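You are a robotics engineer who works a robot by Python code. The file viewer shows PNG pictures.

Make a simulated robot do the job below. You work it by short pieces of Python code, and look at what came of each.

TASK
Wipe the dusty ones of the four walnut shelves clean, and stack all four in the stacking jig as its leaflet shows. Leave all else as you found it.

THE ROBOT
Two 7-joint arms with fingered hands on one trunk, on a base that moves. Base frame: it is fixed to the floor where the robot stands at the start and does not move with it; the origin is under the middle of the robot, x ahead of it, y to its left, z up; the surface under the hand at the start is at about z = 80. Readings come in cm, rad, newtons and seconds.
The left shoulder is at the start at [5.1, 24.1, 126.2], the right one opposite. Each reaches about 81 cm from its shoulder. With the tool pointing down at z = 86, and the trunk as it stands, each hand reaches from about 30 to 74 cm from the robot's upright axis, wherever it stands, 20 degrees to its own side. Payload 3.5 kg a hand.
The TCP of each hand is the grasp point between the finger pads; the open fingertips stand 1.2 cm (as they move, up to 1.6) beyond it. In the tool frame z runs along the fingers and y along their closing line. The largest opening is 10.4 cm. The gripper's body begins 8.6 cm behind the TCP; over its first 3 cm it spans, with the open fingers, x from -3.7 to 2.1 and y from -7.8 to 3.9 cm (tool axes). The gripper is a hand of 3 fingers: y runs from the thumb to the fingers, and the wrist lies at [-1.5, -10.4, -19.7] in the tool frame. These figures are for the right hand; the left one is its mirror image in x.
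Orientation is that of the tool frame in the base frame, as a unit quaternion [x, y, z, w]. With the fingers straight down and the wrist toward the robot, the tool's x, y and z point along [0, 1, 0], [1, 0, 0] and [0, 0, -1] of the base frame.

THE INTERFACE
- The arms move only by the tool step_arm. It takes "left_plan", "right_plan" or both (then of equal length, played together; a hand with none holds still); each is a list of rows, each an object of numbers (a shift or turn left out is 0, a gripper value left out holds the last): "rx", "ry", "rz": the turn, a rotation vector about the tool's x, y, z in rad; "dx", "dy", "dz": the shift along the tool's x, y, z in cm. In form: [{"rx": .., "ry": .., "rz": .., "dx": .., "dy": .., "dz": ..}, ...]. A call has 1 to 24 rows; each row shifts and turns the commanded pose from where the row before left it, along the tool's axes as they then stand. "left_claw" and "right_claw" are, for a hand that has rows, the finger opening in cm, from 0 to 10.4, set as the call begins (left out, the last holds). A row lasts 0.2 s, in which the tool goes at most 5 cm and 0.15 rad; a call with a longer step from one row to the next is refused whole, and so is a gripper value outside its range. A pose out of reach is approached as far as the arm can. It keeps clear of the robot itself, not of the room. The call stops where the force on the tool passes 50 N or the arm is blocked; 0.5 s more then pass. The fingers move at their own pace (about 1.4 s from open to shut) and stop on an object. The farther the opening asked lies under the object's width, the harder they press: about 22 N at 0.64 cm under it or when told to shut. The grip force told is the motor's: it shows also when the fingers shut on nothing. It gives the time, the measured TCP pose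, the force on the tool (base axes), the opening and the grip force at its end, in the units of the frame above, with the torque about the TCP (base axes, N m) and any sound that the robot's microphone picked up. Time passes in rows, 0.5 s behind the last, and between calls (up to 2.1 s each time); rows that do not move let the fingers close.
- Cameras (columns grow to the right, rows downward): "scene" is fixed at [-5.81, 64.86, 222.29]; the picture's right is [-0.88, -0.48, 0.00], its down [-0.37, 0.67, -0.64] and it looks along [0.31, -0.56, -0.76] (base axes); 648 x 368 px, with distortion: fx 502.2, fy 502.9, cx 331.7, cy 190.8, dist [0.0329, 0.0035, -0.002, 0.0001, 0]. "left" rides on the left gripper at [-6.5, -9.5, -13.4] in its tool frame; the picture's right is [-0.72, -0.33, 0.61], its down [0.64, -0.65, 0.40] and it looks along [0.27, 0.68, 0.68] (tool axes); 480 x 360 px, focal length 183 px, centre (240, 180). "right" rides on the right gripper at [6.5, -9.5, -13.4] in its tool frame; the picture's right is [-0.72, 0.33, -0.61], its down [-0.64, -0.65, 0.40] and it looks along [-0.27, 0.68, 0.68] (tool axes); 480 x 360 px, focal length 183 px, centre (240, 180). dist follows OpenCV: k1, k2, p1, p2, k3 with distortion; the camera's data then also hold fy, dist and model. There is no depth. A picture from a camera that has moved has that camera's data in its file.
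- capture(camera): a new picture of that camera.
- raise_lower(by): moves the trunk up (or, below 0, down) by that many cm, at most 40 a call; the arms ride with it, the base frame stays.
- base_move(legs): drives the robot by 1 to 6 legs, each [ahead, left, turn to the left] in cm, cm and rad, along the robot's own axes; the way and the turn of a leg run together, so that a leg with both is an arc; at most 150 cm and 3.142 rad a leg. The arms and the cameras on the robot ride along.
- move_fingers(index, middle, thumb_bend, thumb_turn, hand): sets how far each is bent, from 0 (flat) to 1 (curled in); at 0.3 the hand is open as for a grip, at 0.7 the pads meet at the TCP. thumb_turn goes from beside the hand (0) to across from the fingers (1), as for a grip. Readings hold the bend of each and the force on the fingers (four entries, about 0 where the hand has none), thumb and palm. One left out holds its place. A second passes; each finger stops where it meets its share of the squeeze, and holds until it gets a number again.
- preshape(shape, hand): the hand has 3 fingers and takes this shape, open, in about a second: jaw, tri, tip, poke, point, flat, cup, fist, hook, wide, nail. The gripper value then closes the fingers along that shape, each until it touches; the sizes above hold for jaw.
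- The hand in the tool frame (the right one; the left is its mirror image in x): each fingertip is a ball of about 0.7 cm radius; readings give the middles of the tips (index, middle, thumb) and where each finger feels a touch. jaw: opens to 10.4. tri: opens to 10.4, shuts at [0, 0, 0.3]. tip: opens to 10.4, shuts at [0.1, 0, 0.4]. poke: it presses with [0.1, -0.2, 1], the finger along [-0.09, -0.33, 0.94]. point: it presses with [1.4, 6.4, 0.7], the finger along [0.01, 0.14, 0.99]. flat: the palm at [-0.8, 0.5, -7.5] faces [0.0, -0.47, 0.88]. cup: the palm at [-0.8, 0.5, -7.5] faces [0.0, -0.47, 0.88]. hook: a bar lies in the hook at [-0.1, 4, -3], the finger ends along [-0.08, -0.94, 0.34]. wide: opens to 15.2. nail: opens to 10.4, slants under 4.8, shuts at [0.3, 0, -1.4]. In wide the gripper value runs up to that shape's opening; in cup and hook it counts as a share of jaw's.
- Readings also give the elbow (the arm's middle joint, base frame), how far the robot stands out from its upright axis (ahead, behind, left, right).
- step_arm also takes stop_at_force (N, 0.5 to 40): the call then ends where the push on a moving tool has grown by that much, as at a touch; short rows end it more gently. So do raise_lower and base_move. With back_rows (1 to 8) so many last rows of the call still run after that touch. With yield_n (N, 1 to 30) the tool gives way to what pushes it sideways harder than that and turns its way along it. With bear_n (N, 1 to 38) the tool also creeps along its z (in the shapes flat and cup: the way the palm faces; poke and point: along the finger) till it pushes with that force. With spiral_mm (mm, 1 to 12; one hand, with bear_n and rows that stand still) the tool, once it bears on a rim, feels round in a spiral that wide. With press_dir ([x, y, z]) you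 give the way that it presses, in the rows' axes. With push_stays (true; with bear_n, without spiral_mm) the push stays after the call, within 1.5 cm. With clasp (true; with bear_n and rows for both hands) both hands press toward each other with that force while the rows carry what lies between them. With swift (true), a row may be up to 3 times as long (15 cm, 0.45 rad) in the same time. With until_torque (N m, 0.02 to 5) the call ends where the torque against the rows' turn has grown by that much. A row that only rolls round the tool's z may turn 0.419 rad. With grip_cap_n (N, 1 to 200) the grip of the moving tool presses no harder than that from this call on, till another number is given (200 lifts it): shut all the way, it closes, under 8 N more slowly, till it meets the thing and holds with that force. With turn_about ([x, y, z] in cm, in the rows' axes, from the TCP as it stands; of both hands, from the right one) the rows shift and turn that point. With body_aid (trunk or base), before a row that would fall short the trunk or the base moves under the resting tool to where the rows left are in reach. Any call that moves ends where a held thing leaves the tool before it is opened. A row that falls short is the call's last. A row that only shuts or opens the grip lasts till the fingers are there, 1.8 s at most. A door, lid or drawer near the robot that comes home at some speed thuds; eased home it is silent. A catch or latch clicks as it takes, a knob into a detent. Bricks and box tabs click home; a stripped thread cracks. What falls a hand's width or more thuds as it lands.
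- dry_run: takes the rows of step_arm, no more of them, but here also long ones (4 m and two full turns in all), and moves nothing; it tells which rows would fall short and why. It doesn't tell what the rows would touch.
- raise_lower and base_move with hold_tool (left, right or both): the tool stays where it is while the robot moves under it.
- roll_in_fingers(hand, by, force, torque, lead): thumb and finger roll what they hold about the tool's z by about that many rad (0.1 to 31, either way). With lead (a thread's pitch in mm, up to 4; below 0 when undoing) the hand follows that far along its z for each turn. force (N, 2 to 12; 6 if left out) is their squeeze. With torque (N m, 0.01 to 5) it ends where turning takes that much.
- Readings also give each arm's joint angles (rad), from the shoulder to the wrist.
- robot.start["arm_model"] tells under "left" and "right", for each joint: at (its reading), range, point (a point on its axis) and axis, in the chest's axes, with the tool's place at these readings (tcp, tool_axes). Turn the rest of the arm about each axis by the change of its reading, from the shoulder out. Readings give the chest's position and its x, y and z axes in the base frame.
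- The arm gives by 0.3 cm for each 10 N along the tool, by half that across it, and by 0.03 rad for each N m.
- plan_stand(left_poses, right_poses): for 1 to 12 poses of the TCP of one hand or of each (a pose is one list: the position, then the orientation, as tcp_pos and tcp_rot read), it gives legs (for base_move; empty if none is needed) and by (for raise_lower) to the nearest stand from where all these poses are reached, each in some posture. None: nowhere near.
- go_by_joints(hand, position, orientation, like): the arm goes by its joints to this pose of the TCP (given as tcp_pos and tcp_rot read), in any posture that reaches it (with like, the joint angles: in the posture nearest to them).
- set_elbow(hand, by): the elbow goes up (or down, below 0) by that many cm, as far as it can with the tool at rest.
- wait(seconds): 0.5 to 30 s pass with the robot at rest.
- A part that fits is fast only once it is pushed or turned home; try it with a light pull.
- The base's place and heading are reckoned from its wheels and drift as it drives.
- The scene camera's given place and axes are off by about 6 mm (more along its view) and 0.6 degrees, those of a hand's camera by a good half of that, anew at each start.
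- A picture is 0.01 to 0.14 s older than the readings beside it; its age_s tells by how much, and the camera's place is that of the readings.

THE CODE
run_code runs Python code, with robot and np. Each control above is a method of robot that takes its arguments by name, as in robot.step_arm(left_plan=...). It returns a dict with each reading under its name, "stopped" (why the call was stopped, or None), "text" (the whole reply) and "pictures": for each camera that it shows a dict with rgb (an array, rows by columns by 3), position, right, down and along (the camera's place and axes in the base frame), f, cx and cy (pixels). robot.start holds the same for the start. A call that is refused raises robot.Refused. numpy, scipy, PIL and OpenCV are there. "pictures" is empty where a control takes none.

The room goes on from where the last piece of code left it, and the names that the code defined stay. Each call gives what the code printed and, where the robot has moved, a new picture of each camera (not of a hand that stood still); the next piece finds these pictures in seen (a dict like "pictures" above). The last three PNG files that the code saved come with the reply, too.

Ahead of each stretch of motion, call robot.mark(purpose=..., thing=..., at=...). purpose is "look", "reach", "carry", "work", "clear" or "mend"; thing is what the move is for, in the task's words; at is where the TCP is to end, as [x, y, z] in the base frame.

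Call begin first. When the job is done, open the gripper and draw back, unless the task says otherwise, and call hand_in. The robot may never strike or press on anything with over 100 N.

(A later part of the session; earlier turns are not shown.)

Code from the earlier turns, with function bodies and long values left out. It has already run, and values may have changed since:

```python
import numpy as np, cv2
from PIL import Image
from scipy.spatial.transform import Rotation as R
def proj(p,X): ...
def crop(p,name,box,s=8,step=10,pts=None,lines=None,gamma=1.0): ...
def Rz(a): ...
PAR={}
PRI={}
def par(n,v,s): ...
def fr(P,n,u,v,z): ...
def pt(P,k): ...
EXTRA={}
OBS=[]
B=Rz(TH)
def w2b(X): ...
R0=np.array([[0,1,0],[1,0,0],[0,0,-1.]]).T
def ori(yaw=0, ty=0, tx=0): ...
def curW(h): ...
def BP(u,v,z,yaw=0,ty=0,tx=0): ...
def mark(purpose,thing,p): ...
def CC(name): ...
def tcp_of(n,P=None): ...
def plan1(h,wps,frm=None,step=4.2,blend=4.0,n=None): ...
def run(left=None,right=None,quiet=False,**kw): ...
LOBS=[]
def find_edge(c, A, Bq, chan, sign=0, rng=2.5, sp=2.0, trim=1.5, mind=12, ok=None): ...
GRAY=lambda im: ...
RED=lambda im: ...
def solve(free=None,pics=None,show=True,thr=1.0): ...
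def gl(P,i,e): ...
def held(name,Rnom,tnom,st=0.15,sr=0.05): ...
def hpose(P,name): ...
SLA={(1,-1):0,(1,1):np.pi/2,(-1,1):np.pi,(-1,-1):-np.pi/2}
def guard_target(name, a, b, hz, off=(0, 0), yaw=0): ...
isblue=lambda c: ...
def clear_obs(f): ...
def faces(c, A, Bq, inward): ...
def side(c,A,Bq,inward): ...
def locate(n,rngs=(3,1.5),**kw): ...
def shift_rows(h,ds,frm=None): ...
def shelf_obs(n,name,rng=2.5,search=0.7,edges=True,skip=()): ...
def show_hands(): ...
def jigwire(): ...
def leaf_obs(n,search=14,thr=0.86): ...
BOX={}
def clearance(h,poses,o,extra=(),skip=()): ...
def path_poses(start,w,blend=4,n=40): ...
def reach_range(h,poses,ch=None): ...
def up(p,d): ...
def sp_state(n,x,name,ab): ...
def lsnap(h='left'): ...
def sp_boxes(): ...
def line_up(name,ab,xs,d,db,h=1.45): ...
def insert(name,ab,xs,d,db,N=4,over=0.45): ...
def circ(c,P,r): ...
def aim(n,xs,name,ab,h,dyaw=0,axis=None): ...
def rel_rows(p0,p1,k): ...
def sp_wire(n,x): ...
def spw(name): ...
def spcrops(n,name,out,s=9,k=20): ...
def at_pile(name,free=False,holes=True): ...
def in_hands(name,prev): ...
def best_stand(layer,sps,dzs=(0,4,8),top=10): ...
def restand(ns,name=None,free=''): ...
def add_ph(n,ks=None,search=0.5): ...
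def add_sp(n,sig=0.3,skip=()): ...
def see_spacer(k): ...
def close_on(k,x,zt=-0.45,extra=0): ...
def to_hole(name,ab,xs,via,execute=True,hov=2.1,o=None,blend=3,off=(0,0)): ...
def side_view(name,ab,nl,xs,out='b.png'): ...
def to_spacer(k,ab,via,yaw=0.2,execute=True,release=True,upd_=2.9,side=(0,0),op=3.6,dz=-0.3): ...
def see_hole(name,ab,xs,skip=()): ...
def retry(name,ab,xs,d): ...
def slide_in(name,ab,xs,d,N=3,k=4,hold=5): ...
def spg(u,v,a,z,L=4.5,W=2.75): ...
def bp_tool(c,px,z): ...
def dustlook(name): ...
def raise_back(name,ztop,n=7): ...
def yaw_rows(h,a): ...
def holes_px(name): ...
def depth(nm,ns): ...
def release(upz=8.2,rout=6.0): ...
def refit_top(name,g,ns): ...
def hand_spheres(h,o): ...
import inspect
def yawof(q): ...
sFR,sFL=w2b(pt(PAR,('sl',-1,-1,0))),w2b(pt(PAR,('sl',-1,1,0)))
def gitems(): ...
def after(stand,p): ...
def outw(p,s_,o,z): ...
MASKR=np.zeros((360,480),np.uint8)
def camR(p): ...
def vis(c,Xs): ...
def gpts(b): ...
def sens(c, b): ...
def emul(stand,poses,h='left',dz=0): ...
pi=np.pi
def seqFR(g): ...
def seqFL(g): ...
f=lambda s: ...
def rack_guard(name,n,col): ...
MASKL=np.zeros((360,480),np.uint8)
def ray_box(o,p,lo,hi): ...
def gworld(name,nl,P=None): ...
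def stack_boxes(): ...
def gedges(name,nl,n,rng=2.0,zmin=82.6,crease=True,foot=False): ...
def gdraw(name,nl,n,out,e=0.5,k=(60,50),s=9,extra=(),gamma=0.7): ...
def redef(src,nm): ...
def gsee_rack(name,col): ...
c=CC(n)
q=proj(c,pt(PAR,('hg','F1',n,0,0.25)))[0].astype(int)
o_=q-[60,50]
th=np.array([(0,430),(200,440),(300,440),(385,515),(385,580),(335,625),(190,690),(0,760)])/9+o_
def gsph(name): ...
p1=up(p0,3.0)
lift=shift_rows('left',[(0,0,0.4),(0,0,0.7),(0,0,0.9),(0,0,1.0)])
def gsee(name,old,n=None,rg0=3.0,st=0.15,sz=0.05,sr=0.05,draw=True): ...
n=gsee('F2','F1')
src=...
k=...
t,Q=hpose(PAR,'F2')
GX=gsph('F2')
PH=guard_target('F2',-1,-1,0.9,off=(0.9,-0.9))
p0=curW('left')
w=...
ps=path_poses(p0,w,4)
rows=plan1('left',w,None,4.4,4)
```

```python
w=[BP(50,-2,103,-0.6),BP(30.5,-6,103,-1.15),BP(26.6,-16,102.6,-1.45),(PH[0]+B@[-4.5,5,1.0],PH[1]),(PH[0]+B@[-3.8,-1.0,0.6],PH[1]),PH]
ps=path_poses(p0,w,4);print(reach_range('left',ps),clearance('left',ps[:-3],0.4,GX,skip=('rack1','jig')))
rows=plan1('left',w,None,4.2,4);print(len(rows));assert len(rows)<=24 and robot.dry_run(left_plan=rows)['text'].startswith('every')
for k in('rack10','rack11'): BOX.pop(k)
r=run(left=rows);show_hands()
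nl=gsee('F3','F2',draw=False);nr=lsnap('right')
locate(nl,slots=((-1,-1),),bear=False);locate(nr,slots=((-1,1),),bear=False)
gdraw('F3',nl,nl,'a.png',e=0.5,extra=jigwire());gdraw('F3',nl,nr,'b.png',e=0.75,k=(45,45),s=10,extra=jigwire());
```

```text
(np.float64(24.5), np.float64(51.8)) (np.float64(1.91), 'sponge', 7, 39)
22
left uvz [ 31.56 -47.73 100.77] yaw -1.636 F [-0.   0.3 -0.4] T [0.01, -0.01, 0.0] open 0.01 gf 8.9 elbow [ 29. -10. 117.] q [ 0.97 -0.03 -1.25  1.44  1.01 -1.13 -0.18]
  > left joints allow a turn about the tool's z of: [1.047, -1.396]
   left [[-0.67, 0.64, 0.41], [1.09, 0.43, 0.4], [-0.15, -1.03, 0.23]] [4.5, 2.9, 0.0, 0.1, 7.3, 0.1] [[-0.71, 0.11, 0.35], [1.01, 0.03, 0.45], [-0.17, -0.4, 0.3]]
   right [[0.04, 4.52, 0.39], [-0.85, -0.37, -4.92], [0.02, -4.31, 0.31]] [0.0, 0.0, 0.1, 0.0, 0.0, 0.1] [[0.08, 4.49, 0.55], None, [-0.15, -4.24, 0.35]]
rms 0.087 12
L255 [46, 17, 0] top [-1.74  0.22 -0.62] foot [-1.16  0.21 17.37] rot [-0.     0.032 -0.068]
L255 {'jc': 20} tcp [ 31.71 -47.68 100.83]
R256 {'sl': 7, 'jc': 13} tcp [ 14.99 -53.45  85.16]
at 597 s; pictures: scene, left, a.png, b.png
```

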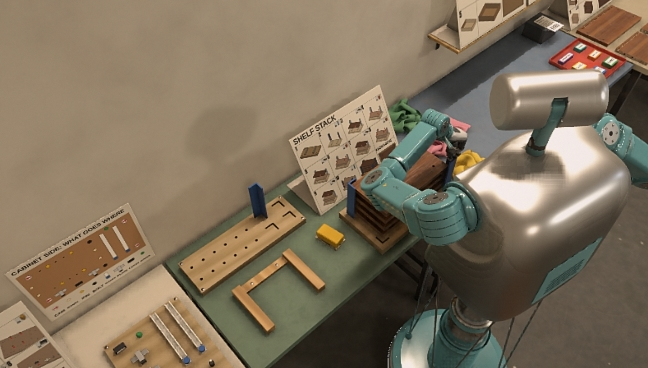

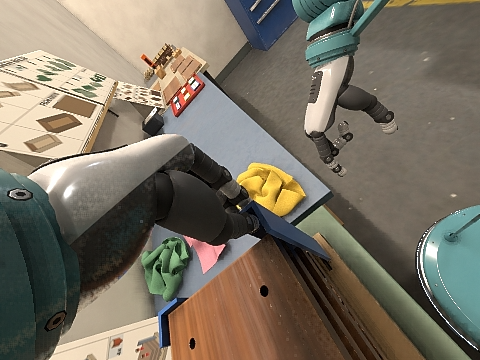

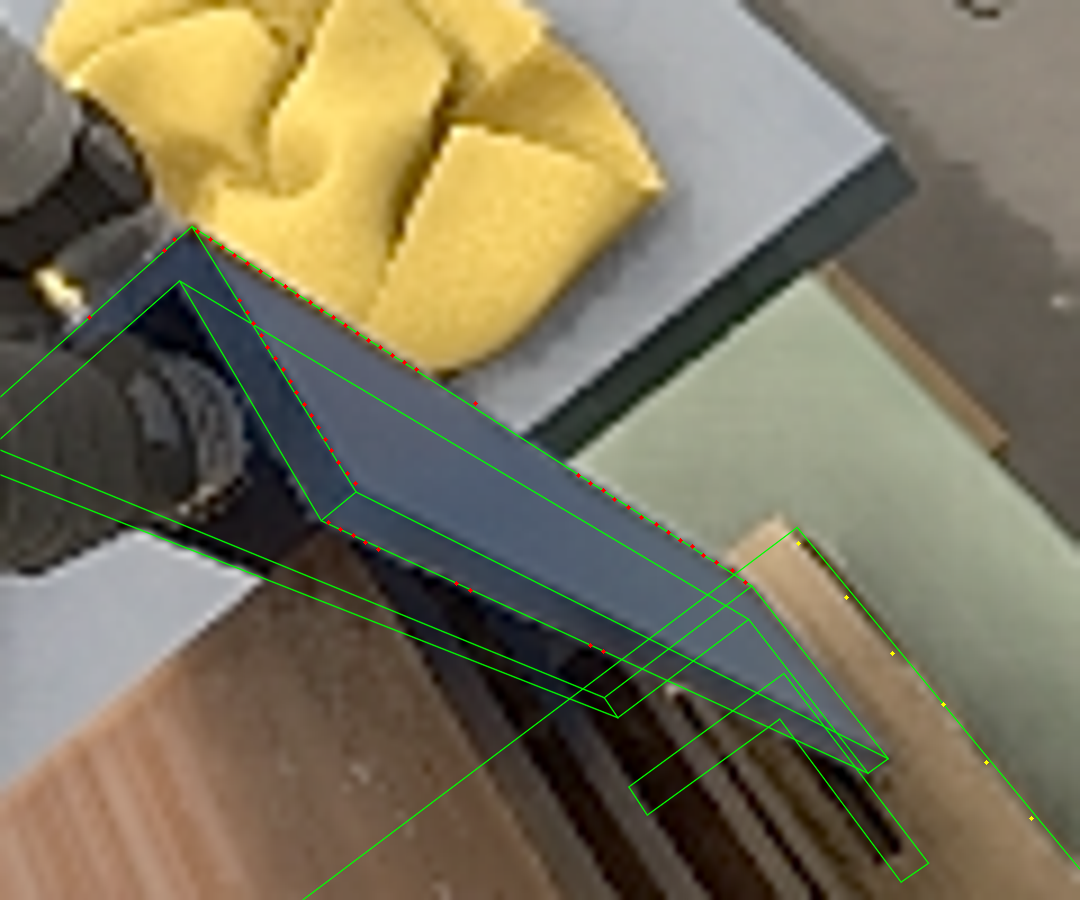

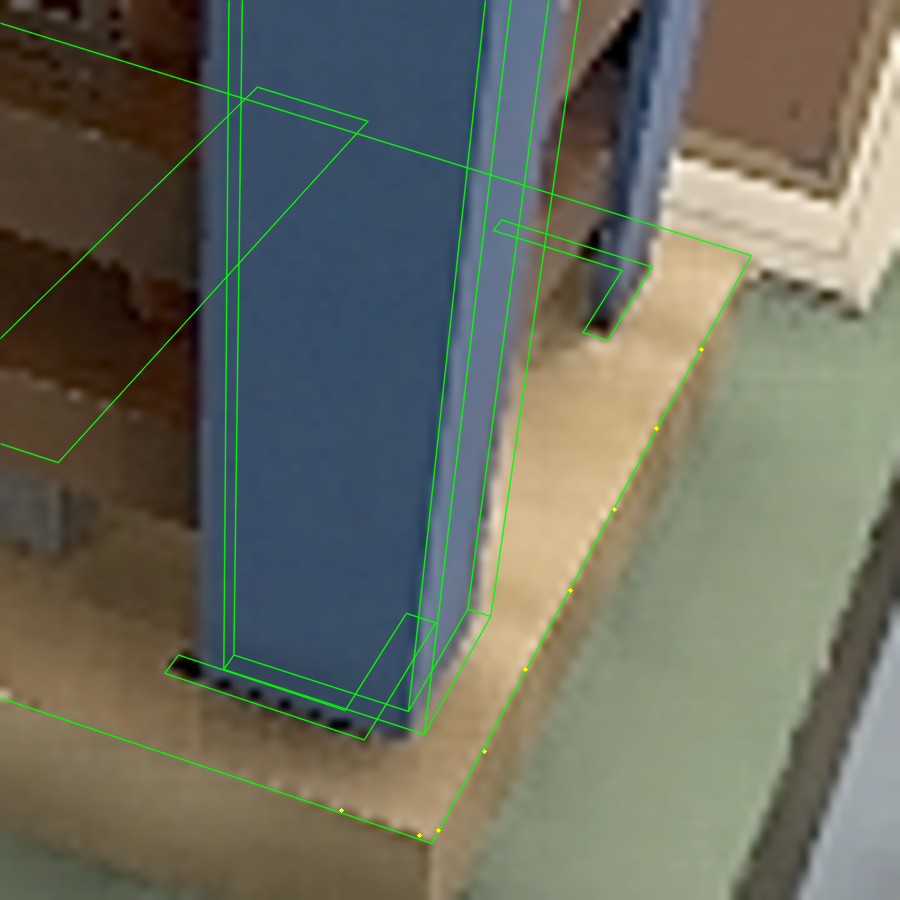

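```python
def jig_simple(n,rng=1.5,sides=((1,),(2,)),slots=()):
    # jig's top edges and slot rims by brightness alone, away from the guard and the stack
    clear_obs(lambda o:o[0]==n and len(o)==5 and o[1][0] in('sl','jc','be'));c=CC(n);cnt={}
    cs=[(1,1),(-1,1),(-1,-1),(1,-1)];warm=lambda c_:c_[0]>55 and c_[0]>c_[1]+8 and c_[1]>c_[2]+10 and c_[1]/c_[0]>0.68
    cb=w2b(np.array(c['position']))
    def keep(e,A,Bq):
        out=[]
        a,b=proj(c,[A,Bq])
        for p in e:
            d=(p[0]-c['cx'])/c['f']*np.array(c['right'])+(p[1]-c['cy'])/c['f']*np.array(c['down'])+np.array(c['along']);W=c['position']+d*(A[2]-c['position'][2])/d[2]
            if not any(ray_box(cb,w2b(W),lo-0.3,hi+0.3) for lo,hi in stack_boxes()) and not (MASKL if n[0]=='L' else MASKR)[int(p[1]),int(p[0])]: out.append(p)
        return np.array(out).reshape(-1,2)
    for i in range(4):
        ka,kb=('jc',)+cs[i],('jc',)+cs[(i+1)%4];A,Bq=pt(PAR,ka),pt(PAR,kb);inw=np.cross([0,0,1.],Bq-A);inw/=np.linalg.norm(inw);s=side(c,A,Bq,inw)
        if min((np.array([A,Bq])-c['position'])@c['along'])<2.5: continue
        oko=(lambda c_:not isblue(c_)) if faces(c,A,Bq,inw) else (lambda c_:c_[1]>c_[0]-2 and c_[1]>c_[2]+4)
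        e=find_edge(c,A,Bq,RED if faces(c,A,Bq,inw) else (lambda im:im[...,0]-im[...,1]),s,rng,2.5,2,8,(lambda c0,c1:oko(c0) and warm(c1)) if s>0 else (lambda c0,c1:warm(c0) and oko(c1)))
        e=keep(e,A,Bq)
        if len(e)>=2: LOBS.append((n,ka,kb,e,0.3));cnt[i]=len(e)
    for a,b in slots:
        for i in range(6):
            ka,kb=('sl',a,b,i),('sl',a,b,(i+1)%6);A,Bq=pt(PAR,ka),pt(PAR,kb);inw=np.cross([0,0,1.],Bq-A);inw/=np.linalg.norm(inw);s=side(c,A,Bq,inw)
            e=find_edge(c,A,Bq,GRAY,-s,rng,1.5,0.4 if i in(1,4) else 1.5,14,(lambda c0,c1:warm(c0) and not isblue(c1)) if s>0 else (lambda c0,c1:not isblue(c0) and warm(c1)));e=keep(e,A,Bq)
            if len(e)>=2: LOBS.append((n,ka,kb,e,0.25));cnt[(a,b,i)]=len(e)
    return cnt
def gstate(name,nl,a,b):
    Q=Rz(PAR['jig_a']+SLA[(a,b)]);m=(PAR['sl_w']-PAR['g_t'])/2;o=pt(PAR,('sl',a,b,0))+Q@np.array([-m,m,0])
    d=[w2b(pt(PAR,('hg',name,nl,i,1))-o-Q@gl(PAR,i,0)) for i in(0,1,5)];O,Qg=gworld(name,nl);rv=w2b(R.from_matrix(Qg@Q.T).as_rotvec())
    print('foot - slot (u,v,z): corner',d[0].round(2),'end1',d[1].round(2),'end5',d[2].round(2),'rot',rv.round(3),'top',w2b(O-o).round(2));return np.mean(d,0),rv
def joint(name,nl,nr,b,rgs=(3.5,2,1.3),foot=False,slotL=False):
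    for i in range(3): PRI[f'{nl}_pt{i}']=(0,0.2)
    for rg in rgs:
        k=[gedges(name,nl,nl,min(rg,1.5),foot=foot),gedges(name,nl,nr,rg,foot=foot),jig_simple(nl,min(rg,2.5),slots=((-1,b),) if slotL and rg<2.5 else ()),jig_simple(nr,1.5,slots=((-1,-b),)),len(shelf_obs(nl,'D7',3,0.6,edges=False)),leaf_obs(nl,6)]
        OBS[:]=[o[:3]+(0.6,) if o[0]==nl and o[1][0]=='sf' else o for o in OBS]
        solve(f'{name}_|{nl}_p|{nr}_p',[nl,nr],show=rg==rgs[-1])
    print(k,w2b(tcp_of(nl)[0]).round(2));t,Q=hpose(PAR,name);print('in hand: top',t.round(2),'foot',(t+Q@gl(PAR,0,1)).round(2),'rot',R.from_matrix(Q@R0).as_rotvec().round(3))
    return gstate(name,nl,-1,b)
d,rv=joint('F3',nl,nr,-1,slotL=True)
gdraw('F3',nl,nl,'a.png',e=0.75,k=(40,35),s=13,extra=jigwire());gdraw('F3',nl,nr,'b.png',e=0.75,k=(45,45),s=10,extra=jigwire());
```

```text
rms 0.243 44
   L255 ('sf', 'D7', 'h', 1, -1) [-0.1  1.1]
[[48, 17, 0], [92, 69, 0], {1: 63, 2: 3, (-1, -1, 4): 2, (-1, -1, 5): 4}, {0: 9, 1: 62, 2: 26, (-1, 1, 0): 11, (-1, 1, 1): 2, (-1, 1, 2): 8, (-1, 1, 3): 5, (-1, 1, 5): 8}, 2, 0] [ 31.71 -47.41 100.76]
in hand: top [-1.71  0.26 -0.57] foot [-1.19  0.17 17.42] rot [ 0.004  0.029 -0.069]
foot - slot (u,v,z): corner [-0.76 -0.81  0.87] end1 [-0.76 -0.79  0.87] end5 [-0.78 -0.81  0.88] rot [ 0.004 -0.     0.005] top [-0.77 -0.89 18.87]
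at 597 s; pictures: a.png, b.png
```

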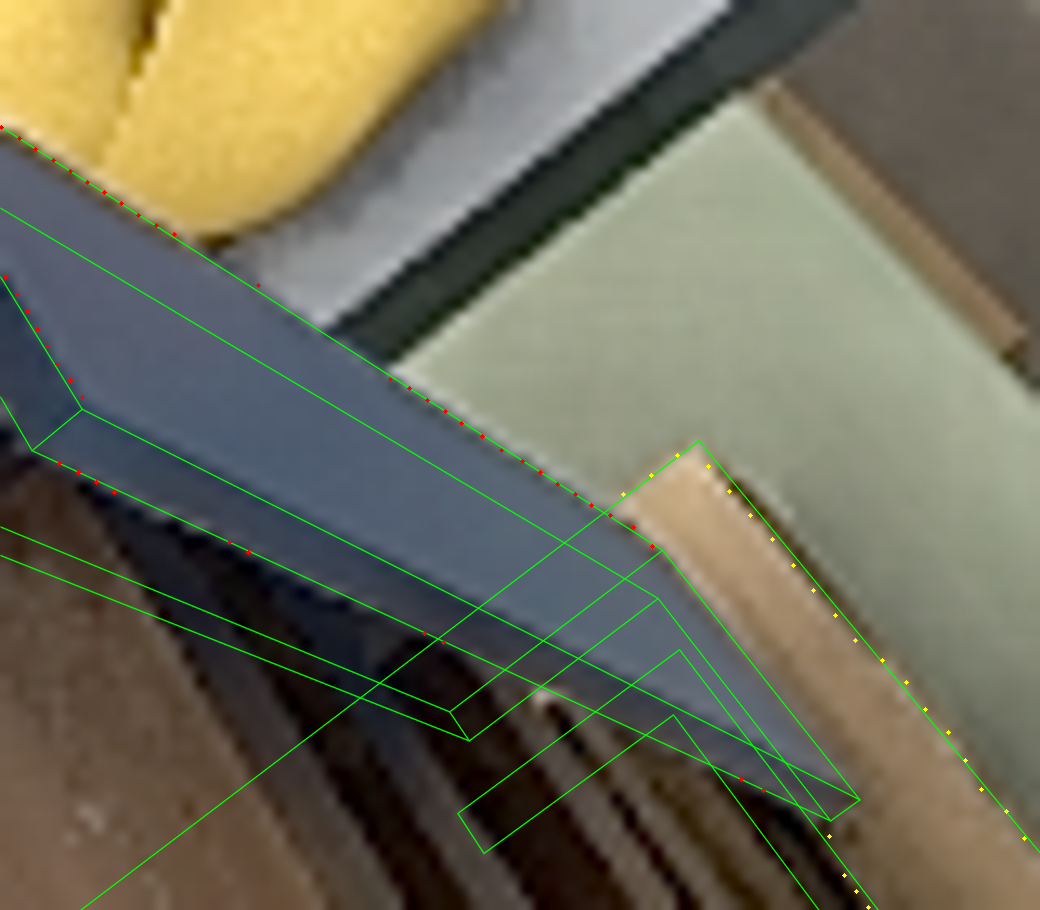

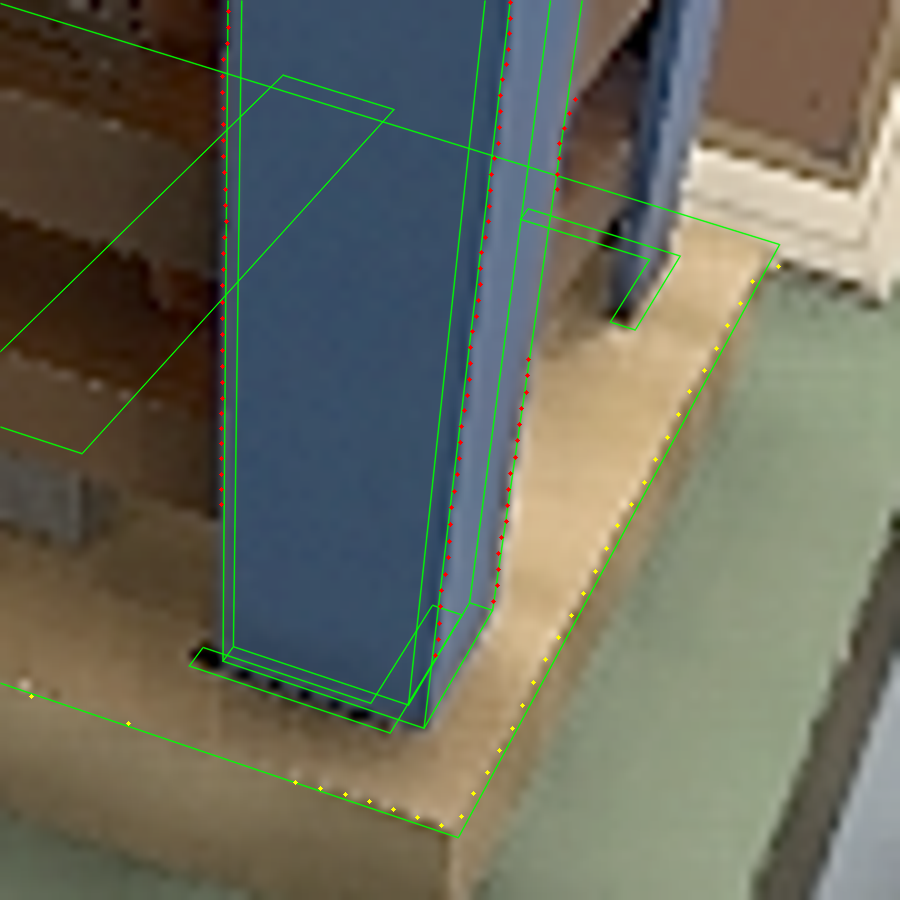

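```python
r=run(left=shift_rows('left',[(0.3,0.3,-0.2),(0.3,0.32,-0.2),(0.15,0.16,-0.12)]));show_hands()
nl=gsee('F4','F3',draw=False,rg0=2);nr=lsnap('right')
for i in range(3):
    for k in('pt','pr'): PAR[f'{nr}_{k}{i}']=PAR[f'R256_{k}{i}'];PAR[f'{nl}_{k}{i}']=PAR[f'L255_{k}{i}']*(0.5 if k=='pt' else 0)
d,rv=joint('F4',nl,nr,-1)
gdraw('F4',nl,nl,'a.png',e=1,k=(28,28),s=17,extra=jigwire());gdraw('F4',nl,nr,'b.png',e=0.95,k=(32,25),s=17,extra=jigwire());
```

```text
left uvz [ 32.23 -46.64 100.22] yaw -1.638 F [ 0.9 -0.7 -0.2] T [-0.04, -0.02, -0.01] open 0.02 gf 7.9 elbow [ 29.  -9. 117.] q [ 0.96 -0.   -1.24  1.45  1.02 -1.12 -0.2 ]
  > left joints allow a turn about the tool's z of: [1.047, -1.396]
   left [[-0.67, 0.64, 0.41], [1.09, 0.43, 0.4], [-0.07, -0.89, 0.31]] [5.2, 2.9, 0.0, 0.0, 8.0, 0.0] [[-0.67, 0.18, 0.38], [1.06, -0.01, 0.43], [-0.14, -0.38, 0.29]]
   right [[0.04, 4.52, 0.39], [-0.85, -0.37, -4.92], [0.02, -4.31, 0.31]] [0.0, 0.0, 0.0, 0.0, 0.1, 0.1] [[0.08, 4.49, 0.55], None, [-0.15, -4.24, 0.35]]
rms 0.09 10
L257 [42, 18, 0] top [-1.73  0.28 -0.6 ] foot [-1.08  0.7  17.39] rot [-0.025  0.035 -0.08 ]
rms 0.252 41
   L257 ('sf', 'D7', 'h', 1, -1) [-0.1  1.1]
[[50, 17, 0], [87, 70, 0], {1: 67, 2: 5}, {0: 9, 1: 68, 2: 26, (-1, 1, 0): 11, (-1, 1, 1): 2, (-1, 1, 2): 9, (-1, 1, 3): 5, (-1, 1, 5): 8}, 2, 0] [ 32.33 -46.5  100.29]
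in hand: top [-1.71  0.32 -0.56] foot [-1.31  0.22 17.43] rot [ 0.005  0.022 -0.084]
foot - slot (u,v,z): corner [-0.24  0.01  0.38] end1 [-0.24  0.08  0.36] end5 [-0.32  0.    0.39] rot [0.002 0.005 0.022] top [-0.15 -0.03 18.38]
at 598 s; pictures: scene, left, a.png, b.png
```

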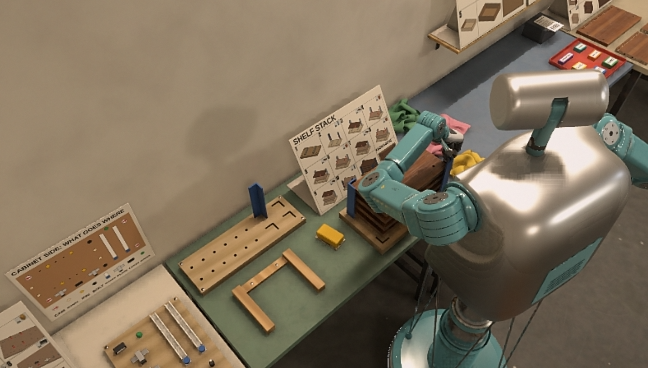

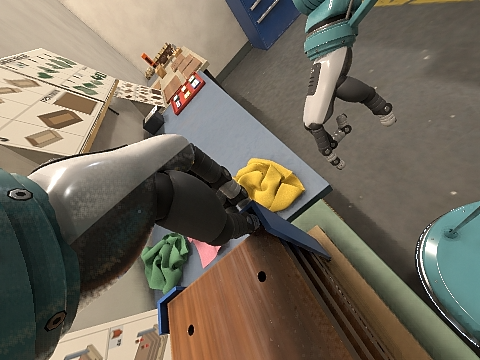

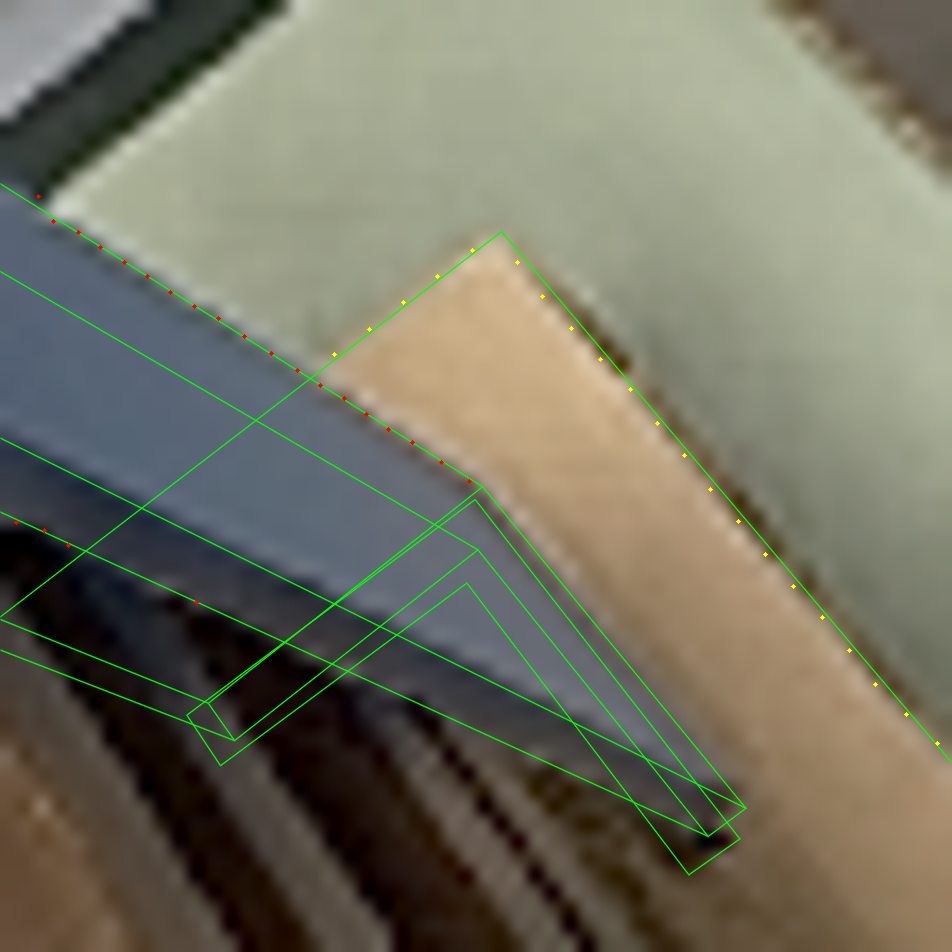

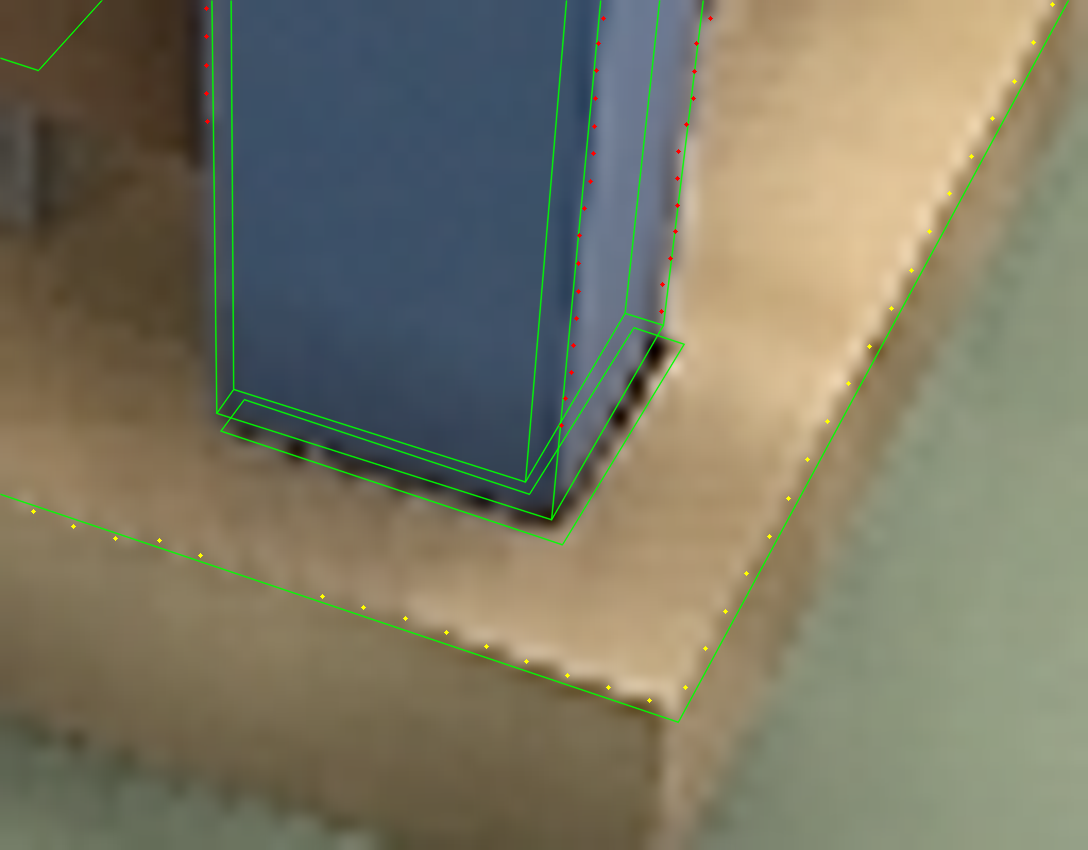

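```python
for c_ in('L','R','L1','R1'):
    for k in'uv': par(f'j{c_}_{k}',0.05,0.2)
EXTRA['jx']=lambda P,k: fr(P,'jig',k[2]*(P['jg_u']-P[f'j{k[1]}_u']),k[3]*(P['jg_v']-P[f'j{k[1]}_v']),P['jig_z'])
def jig_local(n,b,rng=1.5,slots=(),R_=11):
    clear_obs(lambda o:o[0]==n and o[1][0]=='jx');cnt=jig_simple(n,rng,slots=slots);c=CC(n);cam=n[0]+('1' if b==1 else '');out={}
    for i,o in enumerate(LOBS):
        if o[0]==n and o[1][0]=='jc':
            W=np.array([(lambda d:c['position']+d*(PAR['jig_z']-c['position'][2])/d[2])((p[0]-c['cx'])/c['f']*np.array(c['right'])+(p[1]-c['cy'])/c['f']*np.array(c['down'])+np.array(c['along'])) for p in o[3]])
            ds=np.linalg.norm(W-pt(PAR,('jc',-1,b)),axis=1);m=(ds<R_)&(ds>0.35)
            LOBS[i]=(n,('jx',cam)+o[1][1:],('jx',cam)+o[2][1:],o[3][m],0.12);out[o[1][1:]]=int(m.sum())
    return out,{k:v for k,v in cnt.items() if isinstance(k,tuple)}
def tight(n,f=0.4):
    for i,o in enumerate(LOBS):
        if o[0]==n and o[1][0]=='sl': LOBS[i]=o[:4]+(0.25*f,)
for rg in(1.5,1.2):
    k=jig_local('R251',-1,rg,slots=((-1,-1),(-1,1)));tight('R251');solve('R251_p|jR_',['R251'],show=rg<1.3,thr=0.25)
print(k,PAR['jR_u'],PAR['jR_v'])
Ls=['L211','L213','L215','L219','L221']
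for n_ in Ls:
    for rg in(1.5,1.2):
        k=jig_local(n_,-1,rg,slots=((-1,-1),));tight(n_);clear_obs(lambda o:o[0]==n_ and o[1][0] in('sf','lm'));solve(f'{n_}_p|jL_',[n_],show=False)
    print(n_,k,round(PAR['jL_u'],3),round(PAR['jL_v'],3),w2b(CC(n_)['position']).round(1))
def jdraw(n,b,out=None,k=(28,28),s=16,extra=()):
    c=CC(n);q=proj(c,pt(PAR,('sl',-1,b,0)))[0].astype(int);box=(q[0]-k[0],q[1]-k[1],q[0]+k[0],q[1]+k[1])
    im=crop(c,None,box,s=s,step=0,gamma=0.7,lines=[[pt(PAR,('sl',-1,b,i%6)) for i in range(7)]]+list(extra))
    for o in LOBS:
        if o[0]==n:
            for p in o[3]: cv2.circle(im,(int((p[0]-box[0])*s),int((p[1]-box[1])*s)),2,(255,0,0) if o[1][0]=='hg' else (255,255,0),-1)
    if out: Image.fromarray(im).save(out)
    return im
Image.fromarray(np.hstack([jdraw('R251',-1,s=13),jdraw('L221',-1,s=13)])).save('a.png')
```

```text
rms 0.12 13
   R251 (('sl', -1, 1, 1), ('sl', -1, 1, 2)) [0.2 0.4]
({(1, 1): 0, (-1, 1): 26, (-1, -1): 16}, {(-1, -1, 0): 8, (-1, -1, 1): 2, (-1, -1, 2): 6, (-1, -1, 3): 10, (-1, -1, 4): 2, (-1, -1, 5): 13, (-1, 1, 0): 11, (-1, 1, 1): 2, (-1, 1, 2): 9, (-1, 1, 3): 5, (-1, 1, 5): 8}) -0.015603557040372135 -0.00198678914143264
L211 ({(-1, 1): 34, (-1, -1): 10}, {(-1, -1, 0): 3, (-1, -1, 3): 12, (-1, -1, 4): 3, (-1, -1, 5): 15}) -0.019 -0.034 [ 24.4 -37.9 110.6]
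L213 ({(-1, 1): 34, (-1, -1): 10}, {(-1, -1, 0): 3, (-1, -1, 3): 12, (-1, -1, 4): 3, (-1, -1, 5): 15}) -0.013 -0.001 [ 23.9 -37.7 110.1]
L215 ({(-1, 1): 34, (-1, -1): 10}, {(-1, -1, 0): 4, (-1, -1, 3): 12, (-1, -1, 4): 3, (-1, -1, 5): 15}) -0.009 -0.021 [ 23.7 -37.8 109.5]
L219 ({(-1, 1): 35, (-1, -1): 10}, {(-1, -1, 0): 4, (-1, -1, 3): 13, (-1, -1, 4): 3, (-1, -1, 5): 15}) -0.01 -0.002 [ 24.1 -38.  108.8]
L221 ({(-1, 1): 35, (-1, -1): 11}, {(-1, -1, 0): 4, (-1, -1, 3): 13, (-1, -1, 4): 3, (-1, -1, 5): 15}) -0.011 -0.003 [ 24.  -37.9 108.5]
at 598 s; pictures: a.png
```

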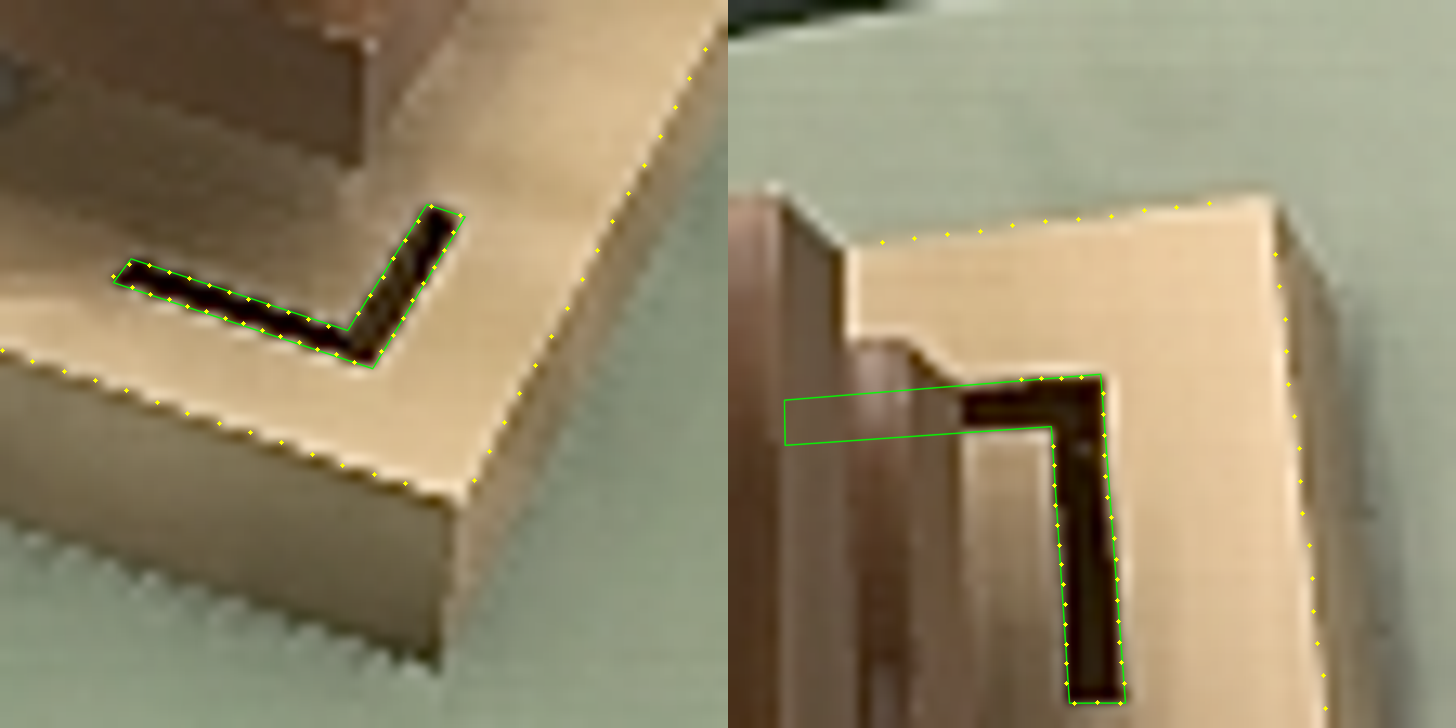

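```python
PAR.update(jL_u=-0.012,jL_v=-0.008)
def joint(name,nl,nr,b,rgs=(2,1.3),foot=False,res=True,slots=()):
    for i in range(3): PRI[f'{nl}_pt{i}']=(0,0.2);PRI[f'{nl}_pr{i}']=(0,0.003)
    for rg in rgs:
        k=[gedges(name,nl,nl,min(rg,1.5),foot=foot),gedges(name,nl,nr,rg,foot=foot),jig_local(nl,b,min(rg,2.5),slots=slots),jig_local(nr,b,1.5,slots=((-1,-b),) if b==-1 else ())]
        clear_obs(lambda o:o[0]==nl and o[1][0] in('sf','lm'))
        solve(f'{name}_|{nl}_p|{nr}_p',[nl,nr],show=False)
    print(k,w2b(tcp_of(nl)[0]).round(2));t,Q=hpose(PAR,name);print('in hand: top',t.round(2),'foot',(t+Q@gl(PAR,0,1)).round(2),'rot',R.from_matrix(Q@R0).as_rotvec().round(3))
    if res:
        for n_ in(nl,nr):
            c=CC(n_);out={}
            for o in LOBS:
                if o[0]==n_ and len(o[3]):
                    a_,b_=proj(c,[pt(PAR,o[1]),pt(PAR,o[2])]);t_=(b_-a_)/np.linalg.norm(b_-a_);e=(o[3]-a_)@np.array([-t_[1],t_[0]])
                    key=(f'v{o[1][3]}' if o[1][3]==o[2][3] else f'h{o[1][3]}_{int(o[1][4])}') if o[1][0]=='hg' else str(o[1][0])+str(o[1][-2:])
                    out.setdefault(key,[]).append(round(float(np.median(e)),2))
            print(n_,out)
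    return gstate(name,nl,-1,b)
d,rv=joint('F4',nl,nr,-1)
def gshow(name,nl,nr,b):
    sw=[[pt(PAR,('sl',-1,b,i%6)) for i in range(7)]];ims=[]
    for n_ in(nl,nr):
        c=CC(n_);q=proj(c,pt(PAR,('sl',-1,b,3)))[0].astype(int);box=(q[0]-22,q[1]-20,q[0]+22,q[1]+20)
        K=lambda i,e:pt(PAR,('hg',name,nl,i%6,e))
        ims.append(np.hstack([crop(c,None,box,s=16,step=0,gamma=0.7),crop(c,None,box,s=16,step=0,gamma=0.7,lines=sw+[[K(i,1) for i in range(7)]]+[[K(i,0.6),K(i,1)] for i in(0,1,5)])]))
    Image.fromarray(ims[0]).save('a.png');Image.fromarray(ims[1]).save('b.png')
gshow('F4',nl,nr,-1)
```

```text
[[48, 17, 0], [93, 67, 0], ({(-1, 1): 37, (-1, -1): 4}, {}), ({(1, 1): 0, (-1, 1): 23, (-1, -1): 16}, {(-1, 1, 0): 11, (-1, 1, 1): 2, (-1, 1, 2): 8, (-1, 1, 3): 5, (-1, 1, 5): 8})] [ 32.14 -46.74  99.8 ]
in hand: top [-1.73  0.27 -0.64] foot [-1.35  0.13 17.36] rot [ 0.007  0.021 -0.09 ]
L257 {'v0': [-0.0, -0.02, -0.01, -0.01, -0.05, -0.02, 0.08], 'h0_0': [0.12], 'v4': [0.15, 0.01, 0.11], 'h5_0': [0.31], 'jx(-1, 1)': [0.01], 'jx(-1, -1)': [-0.0]}
R258 {'v0': [-0.28, -0.25, -0.29, -0.23, -0.33, -0.28], 'v1': [-0.07, 0.0, -0.08, 0.06, -0.0, 0.09], 'v5': [0.26, 0.12, 0.01, 0.18, 0.33, -0.17], 'jx(-1, 1)': [-0.14], 'jx(-1, -1)': [-0.05], 'sl(1, 0)': [-0.15], 'sl(1, 1)': [0.2], 'sl(1, 2)': [0.05], 'sl(1, 3)': [-0.0], 'sl(1, 5)': [-0.11]}
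foot - slot (u,v,z): corner [-0.31 -0.08 -0.05] end1 [-0.31 -0.01 -0.04] end5 [-0.38 -0.08 -0.03] rot [ 0.007 -0.003  0.022] top [-0.36 -0.21 17.95]
at 598 s; pictures: a.png, b.png
```

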